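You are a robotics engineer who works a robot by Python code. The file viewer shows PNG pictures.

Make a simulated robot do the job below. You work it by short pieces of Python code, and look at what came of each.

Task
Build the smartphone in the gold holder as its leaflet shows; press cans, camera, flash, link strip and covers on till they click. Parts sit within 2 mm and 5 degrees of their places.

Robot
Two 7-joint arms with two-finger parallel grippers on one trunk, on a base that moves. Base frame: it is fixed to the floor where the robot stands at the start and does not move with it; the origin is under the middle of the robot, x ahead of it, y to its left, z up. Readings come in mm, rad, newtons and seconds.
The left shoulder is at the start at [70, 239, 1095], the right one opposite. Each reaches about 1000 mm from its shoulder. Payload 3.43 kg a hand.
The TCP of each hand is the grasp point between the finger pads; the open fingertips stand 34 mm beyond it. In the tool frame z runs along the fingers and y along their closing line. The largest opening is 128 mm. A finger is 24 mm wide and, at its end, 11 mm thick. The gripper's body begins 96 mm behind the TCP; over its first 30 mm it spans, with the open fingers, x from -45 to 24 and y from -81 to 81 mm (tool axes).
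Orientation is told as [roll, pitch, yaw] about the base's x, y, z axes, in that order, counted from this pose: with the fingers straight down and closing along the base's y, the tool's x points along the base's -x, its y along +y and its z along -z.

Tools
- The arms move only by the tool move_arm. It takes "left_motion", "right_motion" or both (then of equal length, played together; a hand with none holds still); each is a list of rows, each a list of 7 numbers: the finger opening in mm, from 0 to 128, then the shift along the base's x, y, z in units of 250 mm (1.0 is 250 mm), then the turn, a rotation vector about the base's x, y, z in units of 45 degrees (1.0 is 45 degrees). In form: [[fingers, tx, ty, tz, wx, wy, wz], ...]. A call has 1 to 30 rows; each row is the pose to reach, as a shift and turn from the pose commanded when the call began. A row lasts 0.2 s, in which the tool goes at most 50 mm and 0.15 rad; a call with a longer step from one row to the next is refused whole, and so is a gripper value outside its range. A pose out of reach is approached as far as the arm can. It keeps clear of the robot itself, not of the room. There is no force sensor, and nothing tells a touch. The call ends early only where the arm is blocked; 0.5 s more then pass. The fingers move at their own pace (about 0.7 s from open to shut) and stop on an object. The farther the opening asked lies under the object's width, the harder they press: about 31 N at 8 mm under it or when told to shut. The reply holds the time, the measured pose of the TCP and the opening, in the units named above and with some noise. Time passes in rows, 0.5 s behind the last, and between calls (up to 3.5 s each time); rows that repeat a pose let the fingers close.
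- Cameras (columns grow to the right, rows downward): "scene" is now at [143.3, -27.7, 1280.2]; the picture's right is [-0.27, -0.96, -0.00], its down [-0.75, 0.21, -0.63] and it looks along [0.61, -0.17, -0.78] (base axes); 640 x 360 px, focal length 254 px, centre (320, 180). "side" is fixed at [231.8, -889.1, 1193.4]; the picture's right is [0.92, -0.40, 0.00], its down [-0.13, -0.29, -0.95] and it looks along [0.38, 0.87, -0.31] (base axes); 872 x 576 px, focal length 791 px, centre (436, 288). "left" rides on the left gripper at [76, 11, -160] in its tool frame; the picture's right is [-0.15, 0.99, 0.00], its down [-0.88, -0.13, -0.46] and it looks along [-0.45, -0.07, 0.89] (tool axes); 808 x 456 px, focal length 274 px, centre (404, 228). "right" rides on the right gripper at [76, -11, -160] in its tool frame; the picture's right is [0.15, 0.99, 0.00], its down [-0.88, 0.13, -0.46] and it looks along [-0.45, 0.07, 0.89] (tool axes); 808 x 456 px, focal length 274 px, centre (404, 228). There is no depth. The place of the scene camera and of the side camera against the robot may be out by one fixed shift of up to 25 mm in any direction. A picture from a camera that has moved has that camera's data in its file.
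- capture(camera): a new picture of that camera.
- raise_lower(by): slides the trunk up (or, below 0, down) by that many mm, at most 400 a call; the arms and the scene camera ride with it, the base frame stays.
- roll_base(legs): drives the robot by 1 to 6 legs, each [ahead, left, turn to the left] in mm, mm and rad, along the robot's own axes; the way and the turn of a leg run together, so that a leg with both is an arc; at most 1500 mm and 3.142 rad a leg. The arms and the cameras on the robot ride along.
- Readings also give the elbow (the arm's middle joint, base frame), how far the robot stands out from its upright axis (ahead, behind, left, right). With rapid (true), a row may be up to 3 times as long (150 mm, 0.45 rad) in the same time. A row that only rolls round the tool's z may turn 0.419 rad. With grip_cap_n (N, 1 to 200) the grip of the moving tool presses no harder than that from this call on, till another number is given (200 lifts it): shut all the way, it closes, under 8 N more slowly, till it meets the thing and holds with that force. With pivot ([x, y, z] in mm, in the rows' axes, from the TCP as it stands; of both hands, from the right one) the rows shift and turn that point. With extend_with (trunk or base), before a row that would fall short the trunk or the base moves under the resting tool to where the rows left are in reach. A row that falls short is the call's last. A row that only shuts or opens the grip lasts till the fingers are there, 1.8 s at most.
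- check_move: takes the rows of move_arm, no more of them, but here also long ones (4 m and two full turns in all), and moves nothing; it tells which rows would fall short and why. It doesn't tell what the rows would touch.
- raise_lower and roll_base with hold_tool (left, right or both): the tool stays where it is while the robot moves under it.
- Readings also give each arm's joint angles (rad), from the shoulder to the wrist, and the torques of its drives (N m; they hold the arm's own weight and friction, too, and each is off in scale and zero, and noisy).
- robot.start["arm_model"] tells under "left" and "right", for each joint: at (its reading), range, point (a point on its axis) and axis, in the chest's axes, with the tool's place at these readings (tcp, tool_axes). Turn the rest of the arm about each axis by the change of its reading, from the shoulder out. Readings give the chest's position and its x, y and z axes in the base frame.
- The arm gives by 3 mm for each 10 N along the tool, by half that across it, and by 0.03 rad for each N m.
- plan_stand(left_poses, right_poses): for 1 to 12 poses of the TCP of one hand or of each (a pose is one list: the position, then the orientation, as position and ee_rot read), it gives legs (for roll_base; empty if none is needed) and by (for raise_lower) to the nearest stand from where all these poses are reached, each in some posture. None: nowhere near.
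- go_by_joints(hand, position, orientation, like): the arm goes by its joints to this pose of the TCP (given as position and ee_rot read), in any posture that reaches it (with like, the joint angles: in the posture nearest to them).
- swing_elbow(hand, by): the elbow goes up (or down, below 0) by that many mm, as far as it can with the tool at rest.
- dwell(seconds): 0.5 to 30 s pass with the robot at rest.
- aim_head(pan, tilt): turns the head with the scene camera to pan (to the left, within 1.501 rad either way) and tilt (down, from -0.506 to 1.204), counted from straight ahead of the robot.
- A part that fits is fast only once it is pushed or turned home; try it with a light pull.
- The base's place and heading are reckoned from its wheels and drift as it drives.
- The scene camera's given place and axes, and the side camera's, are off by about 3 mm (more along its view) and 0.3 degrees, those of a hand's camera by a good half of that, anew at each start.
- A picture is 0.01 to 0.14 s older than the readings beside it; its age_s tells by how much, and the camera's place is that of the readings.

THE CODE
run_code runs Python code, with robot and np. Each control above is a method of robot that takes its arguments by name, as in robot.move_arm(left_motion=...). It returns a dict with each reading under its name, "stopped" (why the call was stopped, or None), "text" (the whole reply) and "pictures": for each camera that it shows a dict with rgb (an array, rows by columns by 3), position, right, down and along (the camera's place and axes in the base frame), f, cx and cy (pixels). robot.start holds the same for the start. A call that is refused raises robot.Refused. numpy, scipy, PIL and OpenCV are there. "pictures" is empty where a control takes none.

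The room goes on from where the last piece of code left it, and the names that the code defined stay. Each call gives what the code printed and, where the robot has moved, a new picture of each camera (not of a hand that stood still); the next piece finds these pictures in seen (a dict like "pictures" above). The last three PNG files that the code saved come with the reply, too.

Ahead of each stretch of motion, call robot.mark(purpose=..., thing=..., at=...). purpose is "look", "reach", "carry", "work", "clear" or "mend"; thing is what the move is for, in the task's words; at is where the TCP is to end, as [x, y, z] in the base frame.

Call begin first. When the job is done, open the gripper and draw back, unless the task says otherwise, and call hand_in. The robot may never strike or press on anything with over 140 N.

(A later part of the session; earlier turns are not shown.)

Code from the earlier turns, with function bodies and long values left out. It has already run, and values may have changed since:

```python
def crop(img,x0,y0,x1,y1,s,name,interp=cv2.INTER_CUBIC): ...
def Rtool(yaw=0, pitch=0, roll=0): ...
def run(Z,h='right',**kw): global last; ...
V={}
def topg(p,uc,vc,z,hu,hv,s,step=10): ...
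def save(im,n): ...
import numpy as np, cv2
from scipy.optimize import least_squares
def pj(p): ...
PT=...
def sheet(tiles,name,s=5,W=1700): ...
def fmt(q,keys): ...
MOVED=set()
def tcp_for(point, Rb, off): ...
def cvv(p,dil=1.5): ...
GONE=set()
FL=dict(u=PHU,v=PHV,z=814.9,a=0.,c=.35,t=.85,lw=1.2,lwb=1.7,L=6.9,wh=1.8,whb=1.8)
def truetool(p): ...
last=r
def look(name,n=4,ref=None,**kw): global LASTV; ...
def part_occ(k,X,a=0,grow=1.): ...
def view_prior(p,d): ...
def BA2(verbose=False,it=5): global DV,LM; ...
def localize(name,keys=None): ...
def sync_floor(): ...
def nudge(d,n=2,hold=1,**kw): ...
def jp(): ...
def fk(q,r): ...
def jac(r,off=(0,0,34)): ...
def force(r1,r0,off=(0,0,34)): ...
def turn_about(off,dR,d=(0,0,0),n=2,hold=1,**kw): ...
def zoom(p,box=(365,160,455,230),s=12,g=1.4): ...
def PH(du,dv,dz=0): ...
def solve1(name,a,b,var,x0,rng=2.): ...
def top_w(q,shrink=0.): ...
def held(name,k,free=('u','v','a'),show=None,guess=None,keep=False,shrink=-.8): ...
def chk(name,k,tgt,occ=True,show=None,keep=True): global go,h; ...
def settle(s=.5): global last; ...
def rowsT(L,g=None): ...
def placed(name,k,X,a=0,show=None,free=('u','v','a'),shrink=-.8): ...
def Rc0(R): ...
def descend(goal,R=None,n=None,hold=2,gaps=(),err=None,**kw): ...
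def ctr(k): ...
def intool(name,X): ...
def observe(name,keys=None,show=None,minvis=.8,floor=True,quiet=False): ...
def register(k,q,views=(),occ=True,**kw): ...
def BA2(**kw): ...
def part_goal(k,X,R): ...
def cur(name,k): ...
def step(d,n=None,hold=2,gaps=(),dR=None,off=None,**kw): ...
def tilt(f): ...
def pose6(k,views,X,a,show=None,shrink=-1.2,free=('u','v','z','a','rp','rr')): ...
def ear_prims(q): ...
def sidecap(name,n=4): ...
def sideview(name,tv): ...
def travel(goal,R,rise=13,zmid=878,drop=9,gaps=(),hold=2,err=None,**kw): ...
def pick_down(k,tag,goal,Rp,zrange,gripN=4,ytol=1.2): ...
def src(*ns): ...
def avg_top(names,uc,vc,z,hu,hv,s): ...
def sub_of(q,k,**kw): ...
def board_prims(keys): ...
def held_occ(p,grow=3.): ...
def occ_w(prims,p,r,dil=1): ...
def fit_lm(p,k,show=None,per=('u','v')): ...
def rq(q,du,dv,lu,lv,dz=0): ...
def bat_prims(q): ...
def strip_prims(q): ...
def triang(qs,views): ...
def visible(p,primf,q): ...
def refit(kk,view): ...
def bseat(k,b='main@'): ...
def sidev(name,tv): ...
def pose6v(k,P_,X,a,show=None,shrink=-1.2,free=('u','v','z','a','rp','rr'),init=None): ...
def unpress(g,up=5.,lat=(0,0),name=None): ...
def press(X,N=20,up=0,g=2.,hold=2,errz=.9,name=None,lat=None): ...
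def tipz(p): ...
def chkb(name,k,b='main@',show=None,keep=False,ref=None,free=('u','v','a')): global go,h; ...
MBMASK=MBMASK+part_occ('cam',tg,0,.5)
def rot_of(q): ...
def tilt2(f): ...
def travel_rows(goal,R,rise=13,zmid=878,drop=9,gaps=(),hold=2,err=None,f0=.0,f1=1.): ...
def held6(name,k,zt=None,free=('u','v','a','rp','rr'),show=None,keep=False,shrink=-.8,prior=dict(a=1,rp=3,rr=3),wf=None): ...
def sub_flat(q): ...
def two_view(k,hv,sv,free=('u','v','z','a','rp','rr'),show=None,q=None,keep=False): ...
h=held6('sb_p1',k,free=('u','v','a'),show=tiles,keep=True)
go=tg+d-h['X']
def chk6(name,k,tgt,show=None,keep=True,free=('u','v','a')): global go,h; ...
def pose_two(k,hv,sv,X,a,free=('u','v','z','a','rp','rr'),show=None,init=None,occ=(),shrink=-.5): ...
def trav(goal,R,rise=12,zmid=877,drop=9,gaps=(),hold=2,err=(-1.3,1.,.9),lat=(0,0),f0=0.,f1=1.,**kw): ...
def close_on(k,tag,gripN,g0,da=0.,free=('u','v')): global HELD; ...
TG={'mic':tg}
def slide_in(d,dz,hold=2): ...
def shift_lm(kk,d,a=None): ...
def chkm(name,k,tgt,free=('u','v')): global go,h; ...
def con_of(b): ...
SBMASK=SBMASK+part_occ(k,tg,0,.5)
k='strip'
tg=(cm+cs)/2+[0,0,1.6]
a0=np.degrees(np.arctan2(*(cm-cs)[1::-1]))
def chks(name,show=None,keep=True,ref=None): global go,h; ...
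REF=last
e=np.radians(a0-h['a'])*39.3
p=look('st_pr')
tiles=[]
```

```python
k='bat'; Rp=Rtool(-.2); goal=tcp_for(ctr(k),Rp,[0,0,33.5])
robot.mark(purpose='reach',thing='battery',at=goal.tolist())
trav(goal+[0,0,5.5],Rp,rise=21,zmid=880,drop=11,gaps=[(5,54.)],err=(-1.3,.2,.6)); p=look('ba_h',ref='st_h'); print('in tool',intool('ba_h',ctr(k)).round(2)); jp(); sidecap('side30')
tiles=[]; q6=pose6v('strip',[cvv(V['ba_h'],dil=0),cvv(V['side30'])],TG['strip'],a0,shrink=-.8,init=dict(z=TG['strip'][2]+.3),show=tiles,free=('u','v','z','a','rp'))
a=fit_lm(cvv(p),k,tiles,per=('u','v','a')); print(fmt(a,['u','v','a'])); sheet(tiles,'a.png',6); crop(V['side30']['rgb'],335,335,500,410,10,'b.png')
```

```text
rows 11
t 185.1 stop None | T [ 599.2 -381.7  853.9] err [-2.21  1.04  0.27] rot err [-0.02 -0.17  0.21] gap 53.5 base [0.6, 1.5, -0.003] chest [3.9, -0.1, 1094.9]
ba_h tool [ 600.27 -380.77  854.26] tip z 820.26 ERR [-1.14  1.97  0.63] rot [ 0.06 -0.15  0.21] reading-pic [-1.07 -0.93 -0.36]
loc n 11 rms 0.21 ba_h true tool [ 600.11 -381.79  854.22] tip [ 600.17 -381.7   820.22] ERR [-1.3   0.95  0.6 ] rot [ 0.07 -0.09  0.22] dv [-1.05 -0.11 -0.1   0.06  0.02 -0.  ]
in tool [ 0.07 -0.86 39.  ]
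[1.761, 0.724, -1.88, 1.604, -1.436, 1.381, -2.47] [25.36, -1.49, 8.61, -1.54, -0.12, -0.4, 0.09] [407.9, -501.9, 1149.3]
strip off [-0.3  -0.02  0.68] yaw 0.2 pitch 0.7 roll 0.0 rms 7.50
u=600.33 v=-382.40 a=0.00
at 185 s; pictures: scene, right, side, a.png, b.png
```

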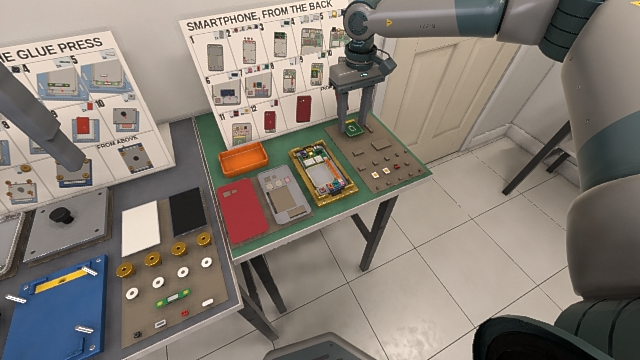

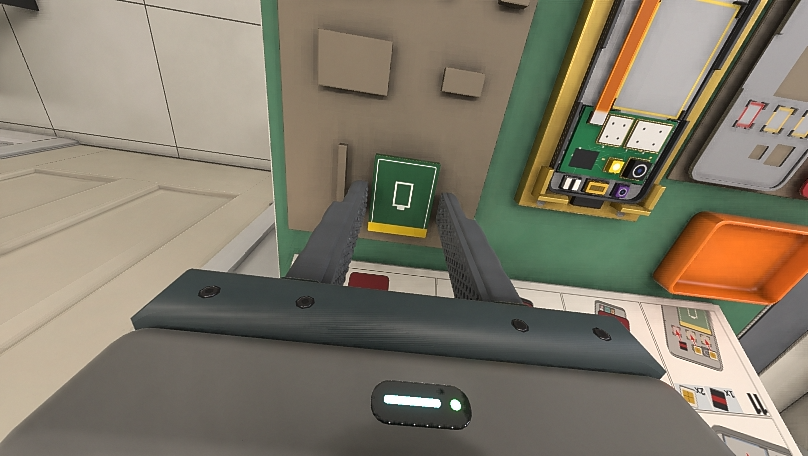

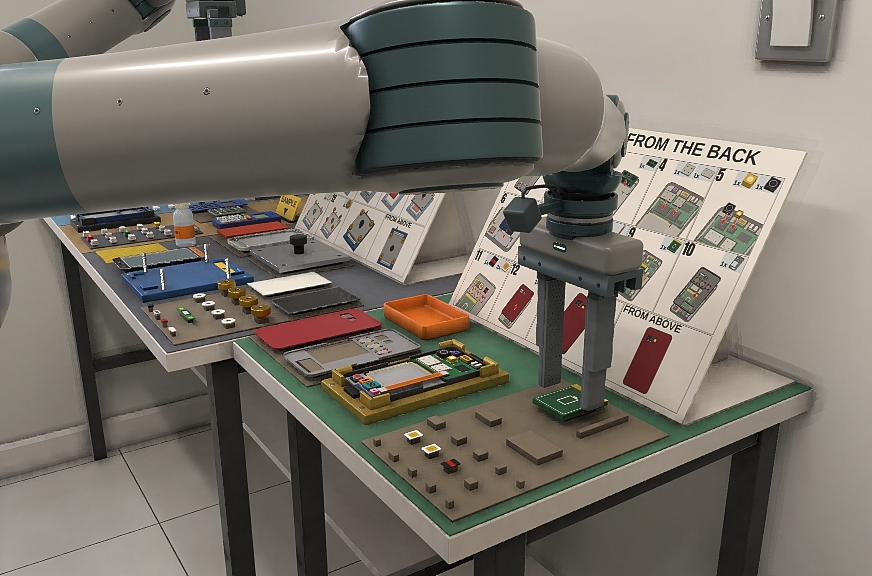

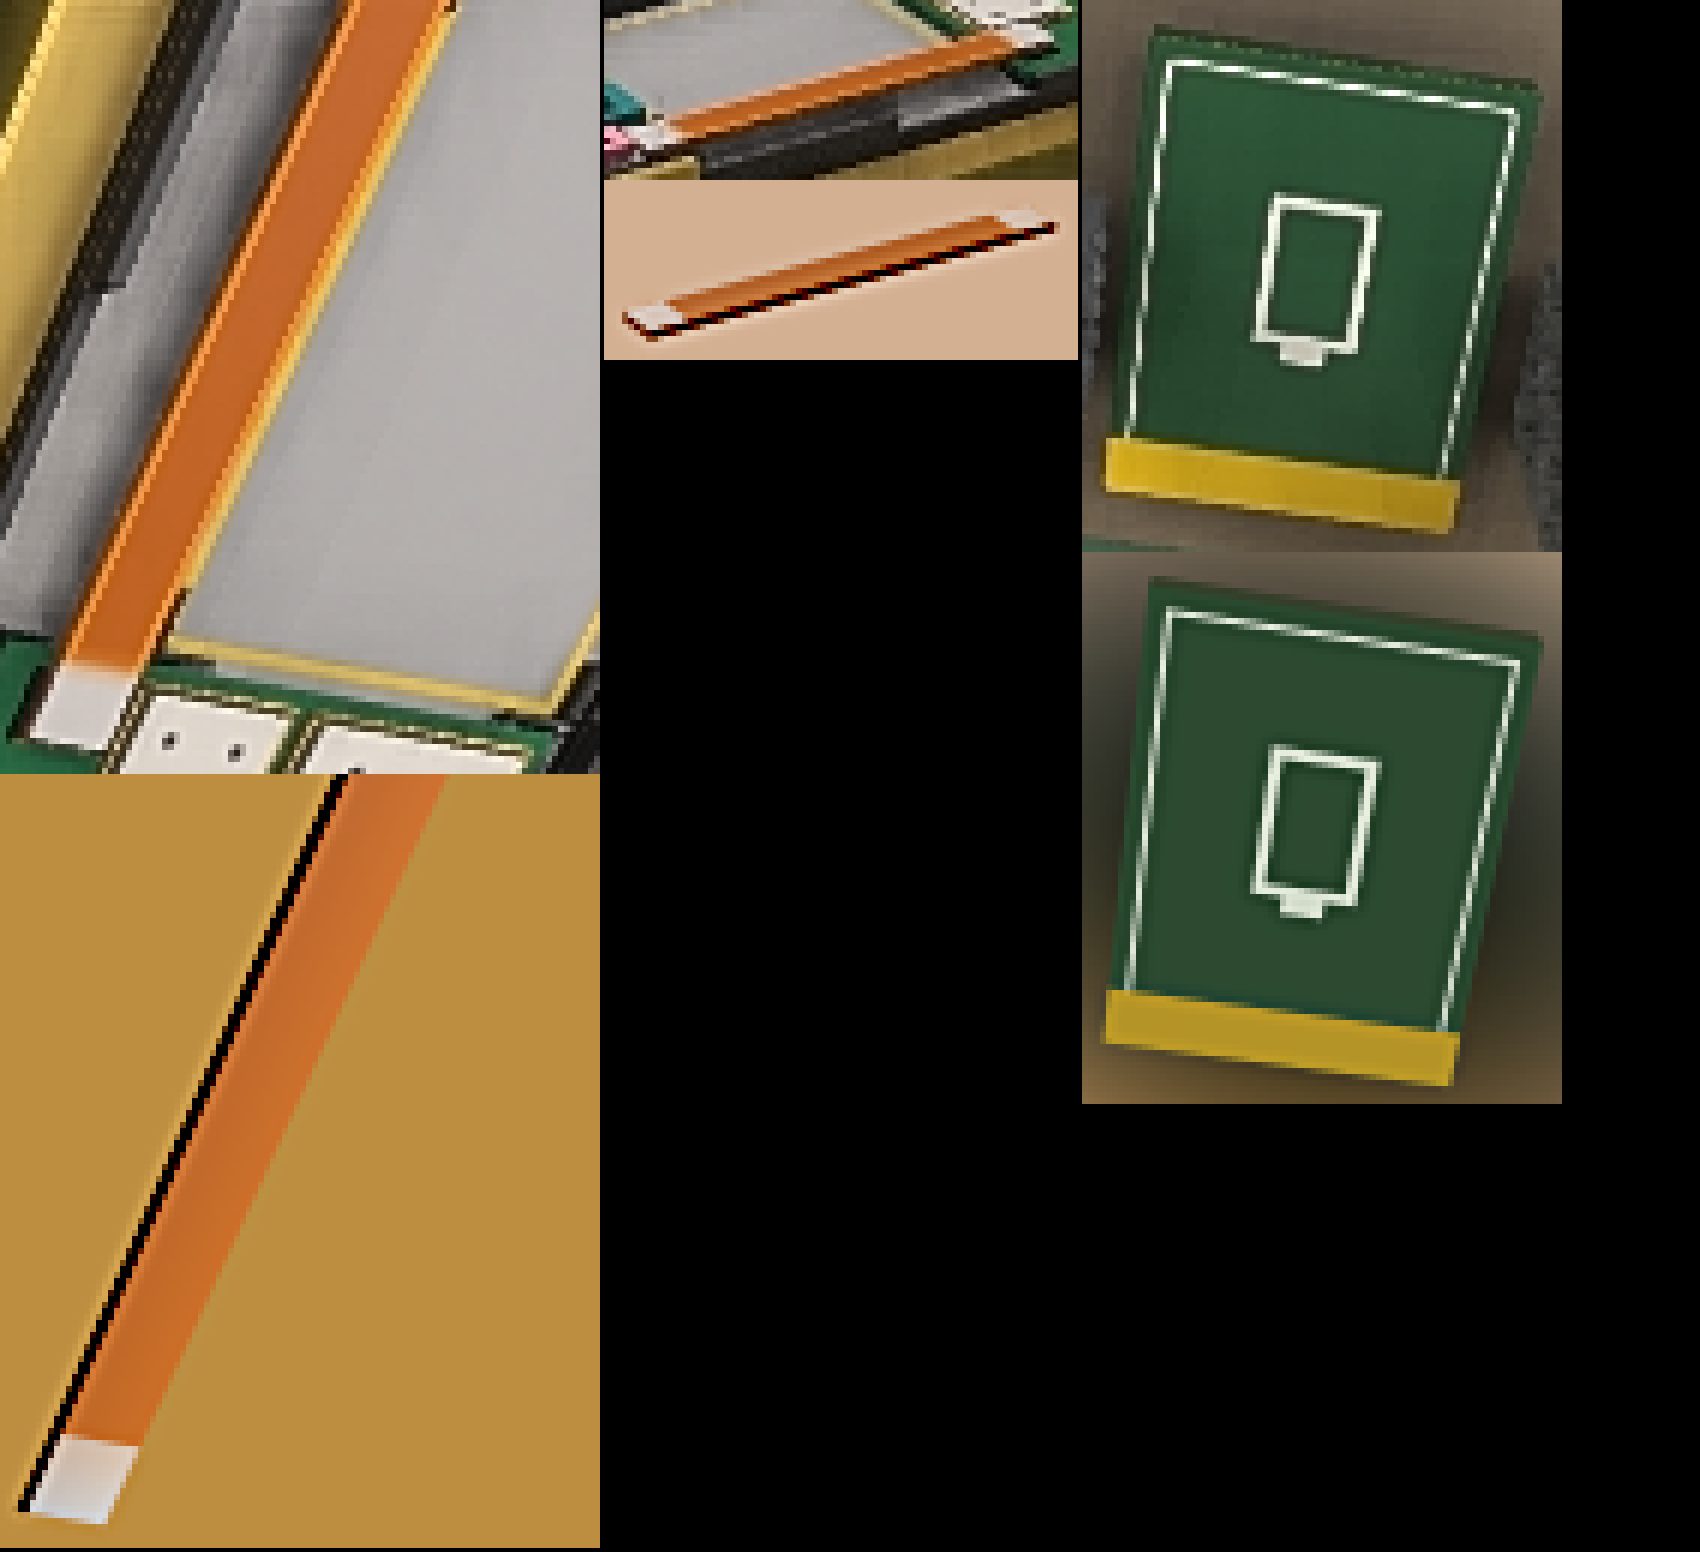

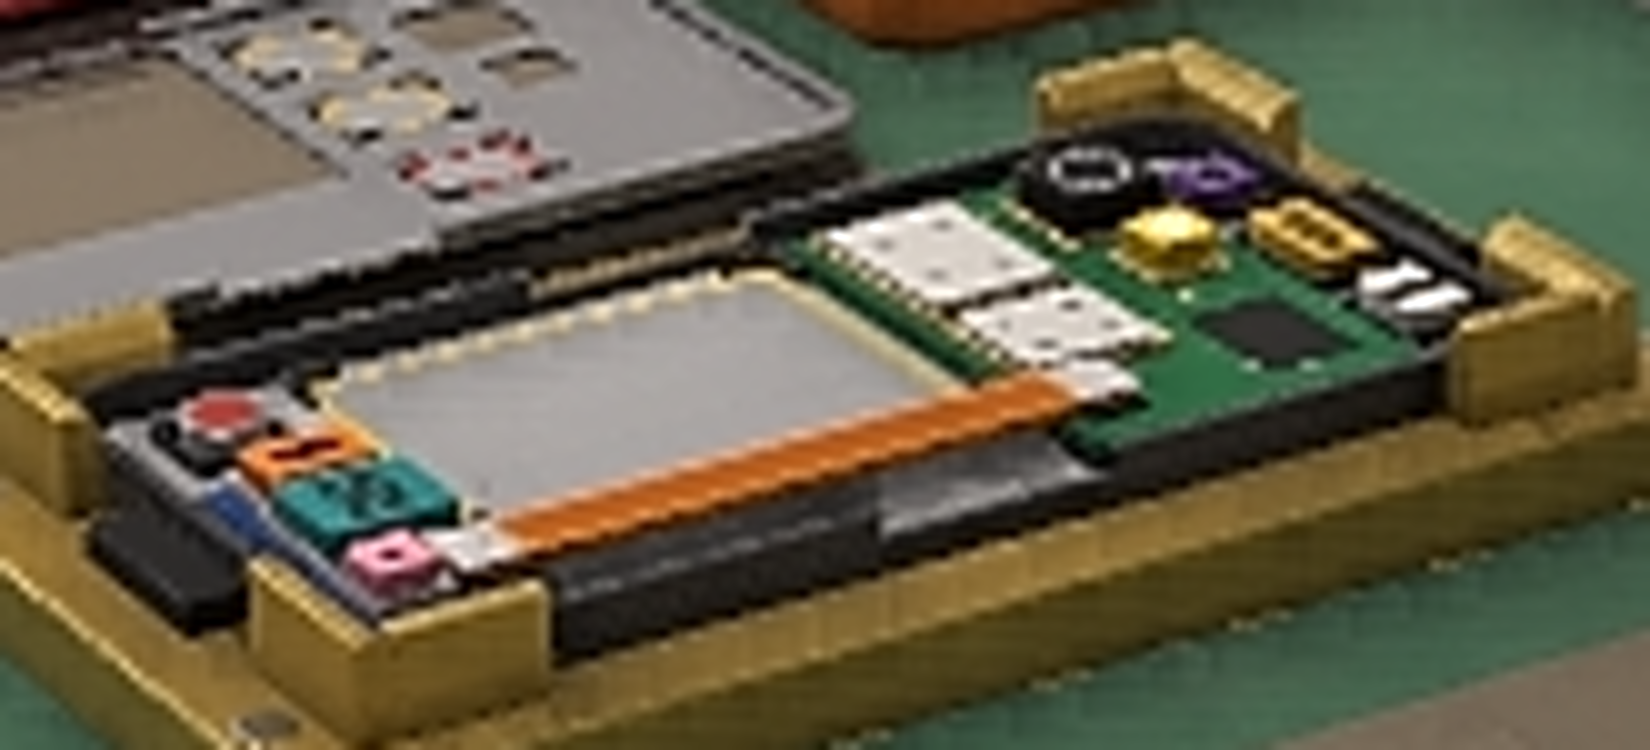

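```python
import time
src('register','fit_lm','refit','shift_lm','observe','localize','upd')
for k_ in ['strip','bat','main@','sub@','sd','sim1','sim2']:
    if k_ in PT: print(k_,{a:(round(b,2) if isinstance(b,float) else b) for a,b in PT[k_].items()})
print('GONE',GONE); print('MOVED',MOVED); print('LM',{a:np.round(b,1).tolist() for a,b in LM.items()})
print(TG)
ims=[]
for n in ['side28','side29','side30']:
    p=cvv(V[n]); uv=pj(p)(np.array([TG['strip']]))[0]; print(n,uv)
    x,y=int(uv[0]),int(uv[1])
    ims.append(cv2.resize(p['rgb'][y-28:y+28,x-55:x+55].astype(np.uint8),None,fx=9,fy=9,interpolation=cv2.INTER_CUBIC))
save(np.vstack(ims),'a.png')
```

```text
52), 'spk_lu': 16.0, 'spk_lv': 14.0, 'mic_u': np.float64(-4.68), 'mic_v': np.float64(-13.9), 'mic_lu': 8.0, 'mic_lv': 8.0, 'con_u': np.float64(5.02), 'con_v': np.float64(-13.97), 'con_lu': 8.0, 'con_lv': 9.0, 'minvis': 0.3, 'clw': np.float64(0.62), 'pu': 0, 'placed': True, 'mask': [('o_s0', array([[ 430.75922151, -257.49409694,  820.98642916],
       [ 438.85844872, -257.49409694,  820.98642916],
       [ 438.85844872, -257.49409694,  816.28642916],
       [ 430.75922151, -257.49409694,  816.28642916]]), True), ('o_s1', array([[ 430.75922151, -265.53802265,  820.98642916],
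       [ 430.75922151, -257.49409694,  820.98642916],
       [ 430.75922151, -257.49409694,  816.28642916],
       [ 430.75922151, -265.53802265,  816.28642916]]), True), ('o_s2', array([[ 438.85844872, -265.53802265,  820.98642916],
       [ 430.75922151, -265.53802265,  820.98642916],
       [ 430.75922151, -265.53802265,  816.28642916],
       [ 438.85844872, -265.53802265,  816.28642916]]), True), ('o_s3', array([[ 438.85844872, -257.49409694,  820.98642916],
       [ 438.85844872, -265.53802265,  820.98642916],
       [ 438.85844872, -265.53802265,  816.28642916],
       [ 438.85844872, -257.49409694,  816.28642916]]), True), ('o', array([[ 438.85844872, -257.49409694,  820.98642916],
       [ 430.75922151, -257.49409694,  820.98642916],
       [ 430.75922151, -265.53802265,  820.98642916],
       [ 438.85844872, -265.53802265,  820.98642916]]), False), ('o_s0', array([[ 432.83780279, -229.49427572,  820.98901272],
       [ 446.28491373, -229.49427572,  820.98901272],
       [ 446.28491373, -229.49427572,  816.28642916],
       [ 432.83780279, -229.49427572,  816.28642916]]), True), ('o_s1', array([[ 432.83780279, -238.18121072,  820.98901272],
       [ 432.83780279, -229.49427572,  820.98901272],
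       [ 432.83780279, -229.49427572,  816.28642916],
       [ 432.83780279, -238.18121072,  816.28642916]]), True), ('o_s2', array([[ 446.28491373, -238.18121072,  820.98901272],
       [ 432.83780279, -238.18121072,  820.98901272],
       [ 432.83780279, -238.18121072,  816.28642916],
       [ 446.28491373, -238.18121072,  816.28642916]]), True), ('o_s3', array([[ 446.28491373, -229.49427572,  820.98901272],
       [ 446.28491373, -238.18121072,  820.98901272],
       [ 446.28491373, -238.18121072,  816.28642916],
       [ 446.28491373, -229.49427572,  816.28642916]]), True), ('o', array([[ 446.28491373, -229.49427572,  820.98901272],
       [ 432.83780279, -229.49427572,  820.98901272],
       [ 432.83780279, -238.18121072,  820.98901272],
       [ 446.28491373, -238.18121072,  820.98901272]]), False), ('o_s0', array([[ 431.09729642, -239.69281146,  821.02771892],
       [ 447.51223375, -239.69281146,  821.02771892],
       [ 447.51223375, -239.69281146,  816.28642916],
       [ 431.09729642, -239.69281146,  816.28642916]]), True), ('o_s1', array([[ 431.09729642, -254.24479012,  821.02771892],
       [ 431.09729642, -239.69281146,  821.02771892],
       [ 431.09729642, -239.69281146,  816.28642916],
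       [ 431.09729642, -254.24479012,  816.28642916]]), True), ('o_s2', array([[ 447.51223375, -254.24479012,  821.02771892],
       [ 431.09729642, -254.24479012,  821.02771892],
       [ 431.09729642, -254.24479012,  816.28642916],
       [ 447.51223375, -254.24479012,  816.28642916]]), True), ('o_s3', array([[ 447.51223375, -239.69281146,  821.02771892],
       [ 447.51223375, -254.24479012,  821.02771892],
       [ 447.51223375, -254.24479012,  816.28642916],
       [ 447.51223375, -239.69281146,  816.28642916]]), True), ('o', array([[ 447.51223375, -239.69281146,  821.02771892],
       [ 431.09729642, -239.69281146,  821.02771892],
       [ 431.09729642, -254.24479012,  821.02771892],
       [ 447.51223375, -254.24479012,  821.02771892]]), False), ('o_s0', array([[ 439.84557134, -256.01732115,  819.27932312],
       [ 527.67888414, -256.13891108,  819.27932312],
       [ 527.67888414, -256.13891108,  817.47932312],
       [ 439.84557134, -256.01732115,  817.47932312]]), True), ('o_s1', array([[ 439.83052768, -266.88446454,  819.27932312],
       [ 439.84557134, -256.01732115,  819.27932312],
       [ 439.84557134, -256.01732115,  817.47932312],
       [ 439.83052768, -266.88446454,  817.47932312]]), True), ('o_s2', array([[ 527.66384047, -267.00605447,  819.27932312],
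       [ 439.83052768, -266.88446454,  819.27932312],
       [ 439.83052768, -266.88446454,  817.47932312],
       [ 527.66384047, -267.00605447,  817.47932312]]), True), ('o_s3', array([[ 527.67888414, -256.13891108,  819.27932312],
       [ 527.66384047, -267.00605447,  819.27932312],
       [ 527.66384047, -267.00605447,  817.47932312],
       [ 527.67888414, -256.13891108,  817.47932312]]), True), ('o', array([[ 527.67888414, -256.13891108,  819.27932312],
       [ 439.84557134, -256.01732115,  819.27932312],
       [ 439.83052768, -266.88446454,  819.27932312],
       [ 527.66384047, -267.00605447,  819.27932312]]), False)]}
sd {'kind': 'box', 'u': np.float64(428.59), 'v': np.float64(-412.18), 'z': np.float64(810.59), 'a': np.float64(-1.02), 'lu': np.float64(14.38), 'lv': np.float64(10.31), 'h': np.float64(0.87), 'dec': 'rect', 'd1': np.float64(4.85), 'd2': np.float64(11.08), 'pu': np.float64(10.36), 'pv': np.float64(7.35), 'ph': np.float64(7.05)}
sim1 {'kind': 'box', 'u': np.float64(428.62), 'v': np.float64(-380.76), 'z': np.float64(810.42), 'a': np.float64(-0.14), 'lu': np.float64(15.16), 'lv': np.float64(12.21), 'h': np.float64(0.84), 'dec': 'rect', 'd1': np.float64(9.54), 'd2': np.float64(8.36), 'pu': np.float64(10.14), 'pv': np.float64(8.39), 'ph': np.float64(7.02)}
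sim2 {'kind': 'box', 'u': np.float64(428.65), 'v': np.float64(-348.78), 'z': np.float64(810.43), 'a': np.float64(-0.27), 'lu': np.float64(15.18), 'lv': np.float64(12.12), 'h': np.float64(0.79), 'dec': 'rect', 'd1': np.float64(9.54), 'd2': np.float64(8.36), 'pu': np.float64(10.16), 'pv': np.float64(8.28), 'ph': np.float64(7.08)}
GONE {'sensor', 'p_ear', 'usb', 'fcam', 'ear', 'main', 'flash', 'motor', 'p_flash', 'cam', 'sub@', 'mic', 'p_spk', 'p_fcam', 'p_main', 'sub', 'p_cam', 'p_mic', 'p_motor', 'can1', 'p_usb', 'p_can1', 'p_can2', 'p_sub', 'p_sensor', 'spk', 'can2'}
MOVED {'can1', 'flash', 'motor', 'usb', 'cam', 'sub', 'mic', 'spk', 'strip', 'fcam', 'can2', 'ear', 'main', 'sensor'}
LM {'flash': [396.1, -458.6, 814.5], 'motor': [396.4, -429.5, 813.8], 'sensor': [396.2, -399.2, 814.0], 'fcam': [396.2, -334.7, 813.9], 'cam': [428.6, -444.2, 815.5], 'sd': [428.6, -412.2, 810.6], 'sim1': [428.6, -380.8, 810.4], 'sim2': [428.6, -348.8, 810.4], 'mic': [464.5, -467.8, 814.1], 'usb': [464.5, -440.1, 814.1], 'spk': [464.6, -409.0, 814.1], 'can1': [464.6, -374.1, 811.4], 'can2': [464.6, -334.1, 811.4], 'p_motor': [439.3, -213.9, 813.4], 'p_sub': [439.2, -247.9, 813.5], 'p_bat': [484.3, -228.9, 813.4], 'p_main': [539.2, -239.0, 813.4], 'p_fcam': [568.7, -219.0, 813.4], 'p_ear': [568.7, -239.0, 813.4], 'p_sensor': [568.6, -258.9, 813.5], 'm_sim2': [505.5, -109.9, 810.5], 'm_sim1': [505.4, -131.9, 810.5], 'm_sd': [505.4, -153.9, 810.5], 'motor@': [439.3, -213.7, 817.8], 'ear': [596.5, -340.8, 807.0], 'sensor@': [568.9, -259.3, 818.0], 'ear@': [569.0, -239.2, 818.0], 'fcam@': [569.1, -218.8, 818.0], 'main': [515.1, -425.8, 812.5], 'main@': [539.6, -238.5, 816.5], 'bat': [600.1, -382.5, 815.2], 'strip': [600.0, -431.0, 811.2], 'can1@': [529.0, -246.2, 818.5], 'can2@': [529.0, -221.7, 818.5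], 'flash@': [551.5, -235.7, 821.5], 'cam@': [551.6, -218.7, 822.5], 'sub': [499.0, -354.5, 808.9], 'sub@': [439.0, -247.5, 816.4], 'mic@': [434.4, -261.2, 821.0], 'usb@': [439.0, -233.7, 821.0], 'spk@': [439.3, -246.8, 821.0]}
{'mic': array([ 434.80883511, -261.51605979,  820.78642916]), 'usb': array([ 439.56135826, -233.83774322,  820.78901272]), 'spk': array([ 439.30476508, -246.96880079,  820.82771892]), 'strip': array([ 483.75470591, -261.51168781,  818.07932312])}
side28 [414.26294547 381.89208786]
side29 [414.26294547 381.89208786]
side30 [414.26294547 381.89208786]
at 185 s; pictures: a.png
```

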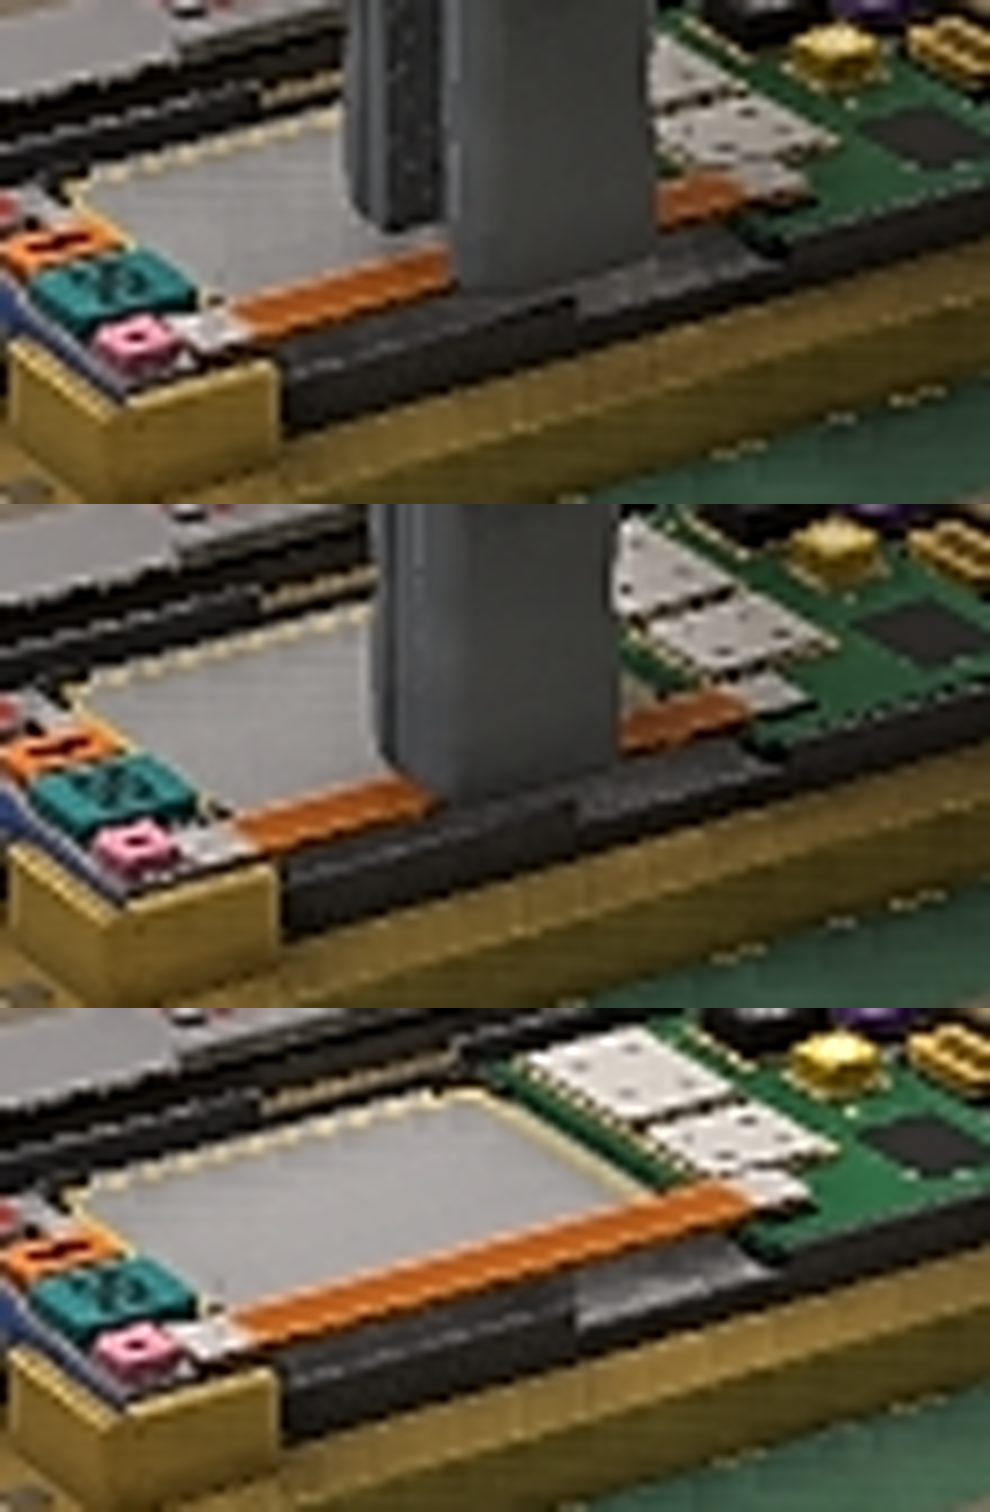

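```python
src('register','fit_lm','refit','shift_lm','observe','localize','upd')
print({a:(round(b,2) if isinstance(b,float) else b) for a,b in PT['strip'].items() if a!='mask'})
print({a:(round(b,2) if isinstance(b,float) else b) for a,b in PT['bat'].items() if a!='mask'})
from scipy.ndimage import shift as ndshift
def imshift(a,b,x,y,hx,hy):
    A=a[y-hy:y+hy+1,x-hx:x+hx+1].astype(float)
    def r(d):
        Bm=np.stack([ndshift(b[y-hy-6:y+hy+7,x-hx-6:x+hx+7,c].astype(float),(-d[1],-d[0]),order=3)[6:-6,6:-6] for c in range(3)],-1)
        return (Bm*d[2]+d[3]-A).ravel()
    s=least_squares(r,[0,0,1,0],diff_step=None,x_scale=[1,1,.1,10]); return s.x[:2].round(2),round(float(np.sqrt(np.mean(s.fun**2))),1)
F=pj(cvv(V['side30']))
for nm,X in [('near',TG['strip']+[-36,0,0]),('near2',TG['strip']+[-26,0,0]),('far',TG['strip']+[38,0,0]),('mic',TG['mic']),('flash',LM['flash@']),('can1',LM['can1@'])]:
    x,y=np.round(F(np.array([X]))[0]).astype(int)
    print(nm,x,y,[imshift(V['side28']['rgb'],V[n]['rgb'],x,y,4,3) for n in ['side29','side30']])
print(F(np.array([TG['strip']+[0,0,-1]]))-F(np.array([TG['strip']])),F(np.array([TG['strip']+[0,1,0]]))-F(np.array([TG['strip']])))
```

```text
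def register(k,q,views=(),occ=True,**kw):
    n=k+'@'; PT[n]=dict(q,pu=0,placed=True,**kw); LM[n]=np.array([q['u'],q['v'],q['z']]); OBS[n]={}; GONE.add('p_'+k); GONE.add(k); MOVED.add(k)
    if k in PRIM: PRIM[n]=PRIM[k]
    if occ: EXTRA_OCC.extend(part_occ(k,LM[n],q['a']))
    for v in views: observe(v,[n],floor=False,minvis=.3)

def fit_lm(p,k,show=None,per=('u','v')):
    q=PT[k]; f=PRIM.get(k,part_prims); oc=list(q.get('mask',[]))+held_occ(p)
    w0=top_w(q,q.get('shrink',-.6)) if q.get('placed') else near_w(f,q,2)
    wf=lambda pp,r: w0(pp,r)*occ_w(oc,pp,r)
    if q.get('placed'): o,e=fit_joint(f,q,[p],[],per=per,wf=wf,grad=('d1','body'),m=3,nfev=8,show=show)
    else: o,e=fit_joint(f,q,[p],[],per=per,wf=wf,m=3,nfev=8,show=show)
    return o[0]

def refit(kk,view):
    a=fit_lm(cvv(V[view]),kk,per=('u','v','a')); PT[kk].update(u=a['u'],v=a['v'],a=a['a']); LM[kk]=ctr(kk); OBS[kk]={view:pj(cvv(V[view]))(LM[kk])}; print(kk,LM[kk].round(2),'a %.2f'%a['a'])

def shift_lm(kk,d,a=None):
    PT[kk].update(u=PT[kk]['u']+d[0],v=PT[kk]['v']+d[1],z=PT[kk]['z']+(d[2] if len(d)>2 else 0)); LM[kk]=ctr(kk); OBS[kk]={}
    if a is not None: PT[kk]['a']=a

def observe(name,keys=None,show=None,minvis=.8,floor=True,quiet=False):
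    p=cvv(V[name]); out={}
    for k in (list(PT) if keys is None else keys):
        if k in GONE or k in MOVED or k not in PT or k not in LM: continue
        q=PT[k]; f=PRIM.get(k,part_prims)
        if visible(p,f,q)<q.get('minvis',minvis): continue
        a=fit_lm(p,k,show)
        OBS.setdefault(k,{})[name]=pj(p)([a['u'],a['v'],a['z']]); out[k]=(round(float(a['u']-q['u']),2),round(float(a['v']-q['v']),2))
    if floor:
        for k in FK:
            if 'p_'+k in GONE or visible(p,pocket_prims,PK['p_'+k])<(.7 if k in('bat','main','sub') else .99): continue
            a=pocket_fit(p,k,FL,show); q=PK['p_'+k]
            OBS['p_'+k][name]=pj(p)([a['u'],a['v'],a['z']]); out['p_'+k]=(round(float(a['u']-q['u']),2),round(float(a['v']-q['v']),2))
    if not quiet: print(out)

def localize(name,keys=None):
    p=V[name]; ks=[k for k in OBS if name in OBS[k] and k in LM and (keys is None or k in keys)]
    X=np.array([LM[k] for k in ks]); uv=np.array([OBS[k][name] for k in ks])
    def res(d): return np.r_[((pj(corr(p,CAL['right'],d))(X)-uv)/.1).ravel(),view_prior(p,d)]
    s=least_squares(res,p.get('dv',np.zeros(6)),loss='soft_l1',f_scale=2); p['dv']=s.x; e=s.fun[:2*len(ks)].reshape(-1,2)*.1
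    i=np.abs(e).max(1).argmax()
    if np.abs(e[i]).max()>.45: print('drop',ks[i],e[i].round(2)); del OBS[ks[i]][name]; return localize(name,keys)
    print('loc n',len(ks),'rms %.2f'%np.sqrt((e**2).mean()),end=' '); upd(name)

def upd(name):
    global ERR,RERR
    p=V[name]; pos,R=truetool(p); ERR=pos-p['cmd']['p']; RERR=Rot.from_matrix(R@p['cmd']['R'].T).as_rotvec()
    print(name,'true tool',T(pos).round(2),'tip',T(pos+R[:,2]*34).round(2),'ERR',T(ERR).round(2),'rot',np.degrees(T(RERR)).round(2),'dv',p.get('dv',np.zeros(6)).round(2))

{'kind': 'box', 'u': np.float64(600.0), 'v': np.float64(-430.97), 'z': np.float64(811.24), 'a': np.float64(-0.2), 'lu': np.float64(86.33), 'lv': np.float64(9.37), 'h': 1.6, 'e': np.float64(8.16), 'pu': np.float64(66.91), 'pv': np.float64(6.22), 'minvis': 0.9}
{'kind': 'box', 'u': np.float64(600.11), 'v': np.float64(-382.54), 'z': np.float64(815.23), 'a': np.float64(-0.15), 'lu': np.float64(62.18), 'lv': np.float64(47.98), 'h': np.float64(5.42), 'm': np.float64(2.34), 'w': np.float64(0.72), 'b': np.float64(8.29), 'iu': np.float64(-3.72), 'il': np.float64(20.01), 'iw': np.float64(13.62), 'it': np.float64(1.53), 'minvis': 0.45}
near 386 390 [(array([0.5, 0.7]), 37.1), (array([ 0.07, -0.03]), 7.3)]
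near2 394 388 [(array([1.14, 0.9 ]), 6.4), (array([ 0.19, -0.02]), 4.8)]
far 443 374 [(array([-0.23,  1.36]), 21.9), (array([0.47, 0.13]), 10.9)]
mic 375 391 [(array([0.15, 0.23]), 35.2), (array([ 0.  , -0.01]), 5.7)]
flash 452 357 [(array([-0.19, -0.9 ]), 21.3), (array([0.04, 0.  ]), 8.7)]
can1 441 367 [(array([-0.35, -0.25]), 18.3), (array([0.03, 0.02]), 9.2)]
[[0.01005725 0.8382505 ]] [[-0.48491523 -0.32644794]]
at 185 s; pictures: none, as the robot has not moved
```

```python
print({a:(round(float(b),2) if isinstance(b,(float,np.floating)) else b) for a,b in PT['main@'].items() if a!='mask'})
print({a:(round(float(b),2) if isinstance(b,(float,np.floating)) else b) for a,b in PT['sub@'].items() if a!='mask'})
print(con_of('main@'),con_of('sub@'))
ims=[]
for n,z in [('sp_r',816.5),('st_p1',816.5),('st_r',819),('st_pr',818.2),('ba_h',819)]:
    try:
        ims.append(topg(cvv(V[n]),484,-258,z,58,16,11,10))
    except Exception as e: print(n,e)
print([i.shape for i in ims])
save(np.hstack(ims).astype(np.uint8),'a.png')
```

```text
{'kind': 'box', 'u': 539.63, 'v': -238.51, 'z': 816.51, 'a': -0.25, 'lu': 43.9, 'lv': 65.63, 'h': 2.82, 'lw': 0.12, 'c': 0.59, 't': 0.68, 'wh': 1.25, 'gc': 0.53, 'gl': 7.72, 'gh': 0.99, 'can2_u': -10.57, 'can2_v': 16.92, 'can2_lu': 17.0, 'can2_lv': 24.0, 'can1_u': -10.59, 'can1_v': -7.56, 'can1_lu': 17.0, 'can1_lv': 16.0, 'cam_u': 11.94, 'cam_v': 19.88, 'cam_lu': 13.0, 'cam_lv': 13.0, 'flash_u': 11.93, 'flash_v': 2.9, 'flash_lu': 8.0, 'flash_lv': 8.0, 'chip_u': 10.96, 'chip_v': -19.11, 'chip_lu': 12.98, 'chip_lv': 17.82, 'con_u': -16.12, 'con_v': -23.12, 'con_lu': 8.0, 'con_lv': 9.0, 'pu': 0, 'placed': True, 'minvis': 0.35}
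{'kind': 'box', 'u': 439.05, 'v': -247.5, 'z': 816.45, 'a': 0.1, 'rp': 0.0, 'rr': 0.0, 'lu': 19.83, 'lv': 37.83, 'h': 2.9, 'lw': 0.03, 'c': 0.45, 't': 0.62, 'wh': 1.82, 'gc': 0.53, 'gl': 7.8, 'gh': 1.45, 'usb_u': -0.03, 'usb_v': 13.8, 'usb_lu': 13.0, 'usb_lv': 8.0, 'spk_u': -0.01, 'spk_v': 0.52, 'spk_lu': 16.0, 'spk_lv': 14.0, 'mic_u': -4.68, 'mic_v': -13.9, 'mic_lu': 8.0, 'mic_lv': 8.0, 'con_u': 5.02, 'con_v': -13.97, 'con_lu': 8.0, 'con_lv': 9.0, 'minvis': 0.3, 'clw': 0.62, 'pu': 0, 'placed': True}
[ 523.41158367 -261.56658585  816.50864623] [ 444.09782815 -261.45678976  816.45      ]
[(1276, 352, 3), (1276, 352, 3), (1276, 352, 3), (1276, 352, 3), (1276, 352, 3)]
at 185 s; pictures: a.png
```

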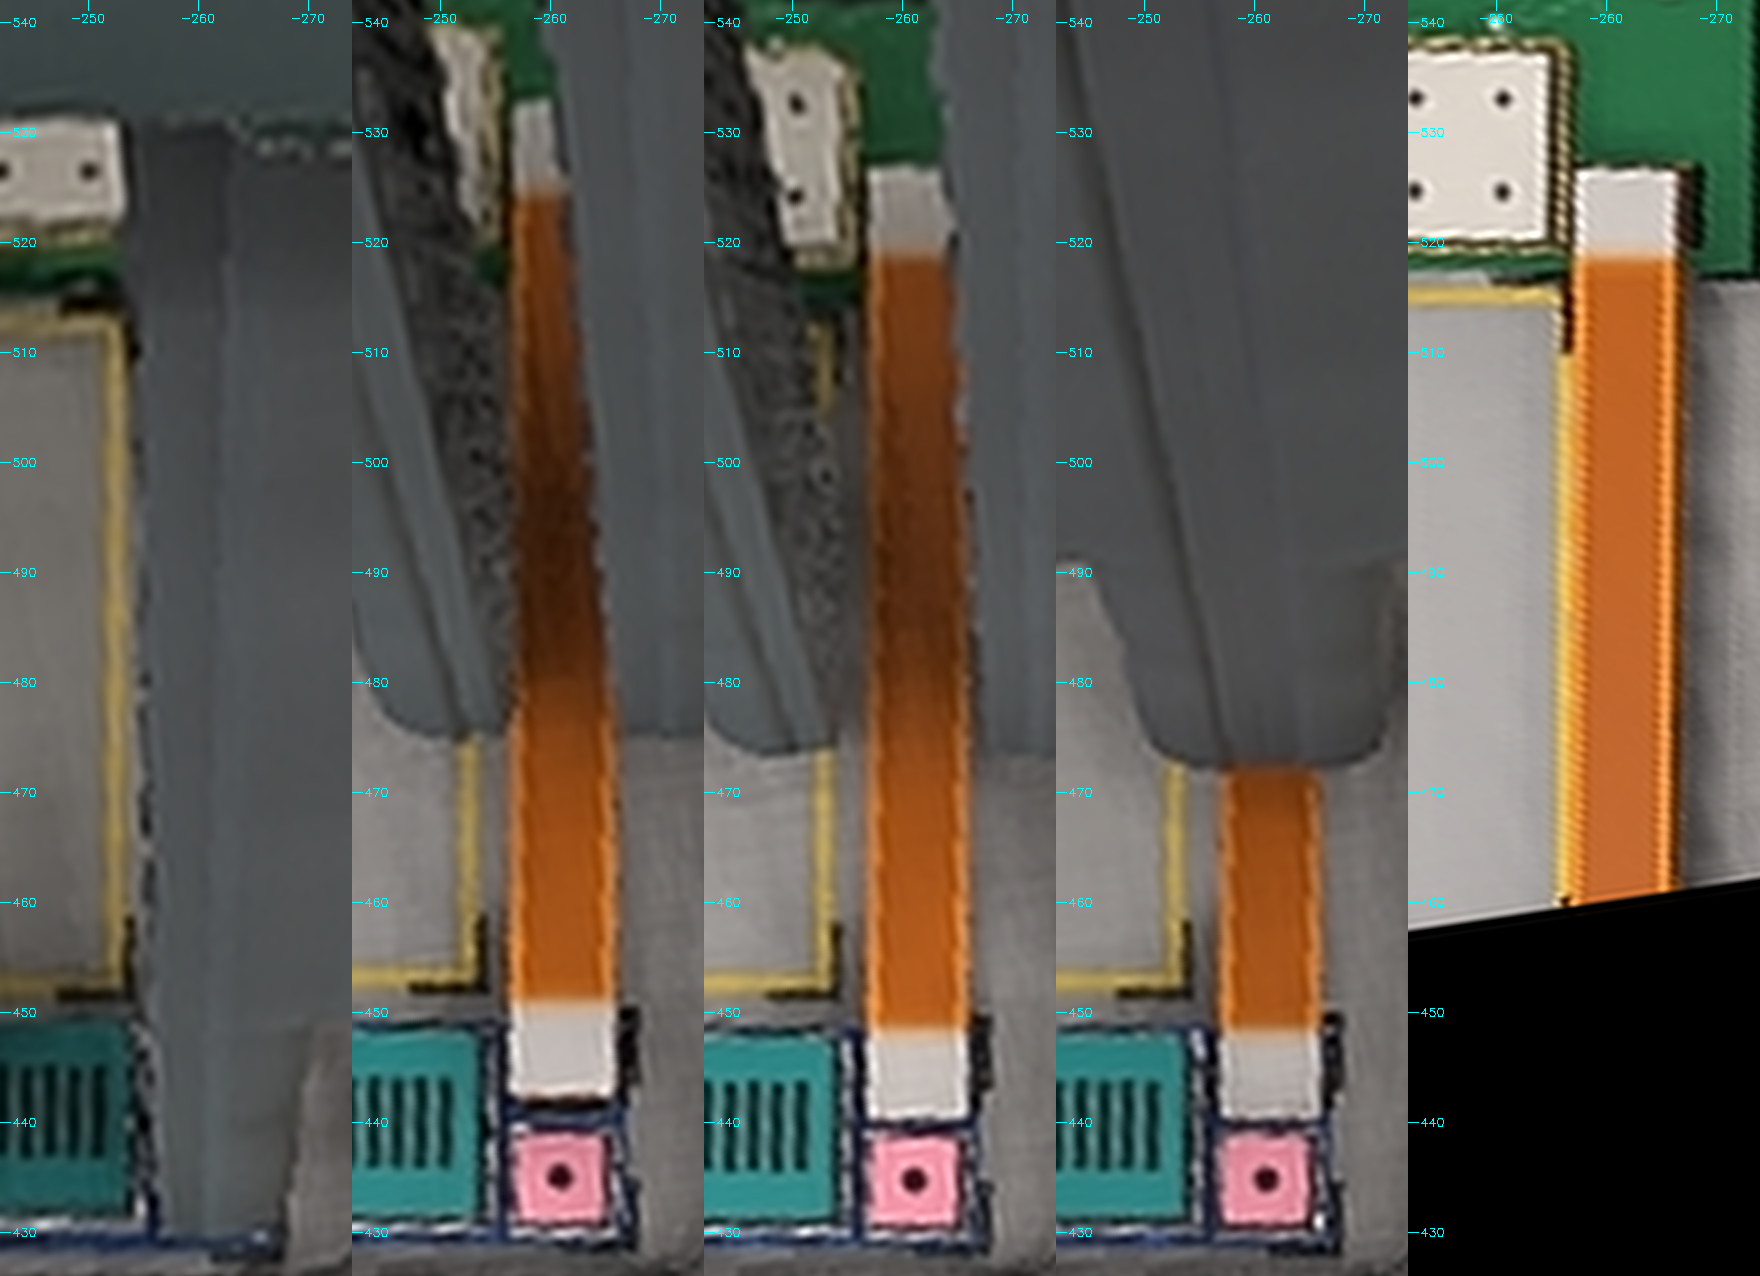

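```python
print(list(V.keys()))
ims=[]
for n in ['sb_h','mi_h','us_h','sp_h','st_h']:
    if n in V: ims.append(topg(cvv(V[n]),523.4,-261.5,816.5,12,12,14,5))
ims2=[]
for n in ['sb_r','mi_h','mi_p1','us_p1','us_r']:
    if n in V: ims2.append(topg(cvv(V[n]),444,-261.5,816.5,12,12,14,5))
ims3=[]
for n in ['side23','side24','side25','side26','side27']:
    if n in V: 
        p=cvv(V[n]); uv=pj(p)(np.array([con_of('main@')]))[0]; x,y=int(uv[0]),int(uv[1]); ims3.append(cv2.resize(p['rgb'][y-14:y+14,x-14:x+14].astype(np.uint8),None,fx=12,fy=12,interpolation=cv2.INTER_CUBIC))
print([i.shape for i in ims+ims2+ims3])
sheet([i.astype(np.uint8) for i in ims+ims2+ims3],'a.png',s=1,W=1720)
```

```text
['ph0', 'r0', 'l0', 'side0', 'scene0', 'side1', 'mo_h', 'side2', 'mo_d', 'side3', 'mo_d2', 'mo_d3', 'side4', 'mo_g', 'mo_p1', 'mo_p2', 'mo_p3', 'side5', 'mo_p4', 'mo_p5', 'mo_p6', 'mo_p7', 'mo_p8', 'mo_p9', 'mo_p10', 'mo_p11', 'mo_p12', 'mo_p13', 'mo_r', 'se_h', 'se_d', 'se_g', 'se_p1', 'se_p2', 'se_p3', 'se_p4', 'se_r', 'ea_h', 'side6', 'ea_d', 'ea_g', 'side7', 'ea_g2', 'side8', 'ea_p1', 'ea_p2', 'ea_p3', 'ea_r', 'fc_h', 'side9', 'fc_d', 'fc_g', 'fc_p1', 'fc_p2', 'fc_p3', 'fc_r', 'mb_h', 'side10', 'mb_d', 'mb_g', 'mb_p1', 'mb_p2', 'mb_p3', 'mb_p4', 'mb_r', 'side11', 'c1_h', 'side12', 'c1_d', 'c1_g', 'c1_p1', 'side13', 'c1_p2', 'c1_p3', 'c1_p4', 'c1_r', 'side14', 'c1_pr', 'c1_u', 'side15', 'c2_h', 'c2_d', 'c2_g', 'c2_p1', 'c2_p2', 'c2_r', 'side16', 'c2_pr', 'c2_u', 'side17', 'fl_h', 'fl_d', 'fl_g', 'fl_p1', 'fl_p2', 'fl_p3', 'fl_p4', 'fl_r', 'side18', 'fl_pr', 'fl_u', 'side19', 'ca_h', 'ca_d', 'ca_g', 'ca_p1', 'ca_p2', 'ca_r', 'ca_pr', 'ca_u', 'side20', 'sb_h', 'sb_d', 'sb_g', 'side21', 'sb_p1', 'side22', 'sb_p2', 'sb_p3', 'sb_r', 'side23', 'mi_h', 'mi_d', 'mi_g', 'mi_p1', 'mi_p2', 'mi_p3',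 'mi_p4', 'mi_r', 'us_h', 'side24', 'us_d', 'us_g', 'us_p1', 'us_p2', 'us_p3', 'us_r', 'sp_h', 'side25', 'sp_d', 'sp_g', 'sp_p1', 'sp_p2', 'sp_r', 'st_h', 'side26', 'st_d', 'st_d2', 'st_g', 'st_p1', 'side27', 'st_p2', 'st_p3', 'st_r', 'side28', 'st_pr', 'side29', 'ba_h', 'side30']
[(336, 336, 3), (336, 336, 3), (336, 336, 3), (336, 336, 3), (336, 336, 3), (336, 336, 3), (336, 336, 3), (336, 336, 3), (336, 336, 3), (336, 336, 3), (336, 336, 3), (336, 336, 3), (336, 336, 3), (336, 336, 3), (336, 336, 3)]
at 185 s; pictures: a.png
```

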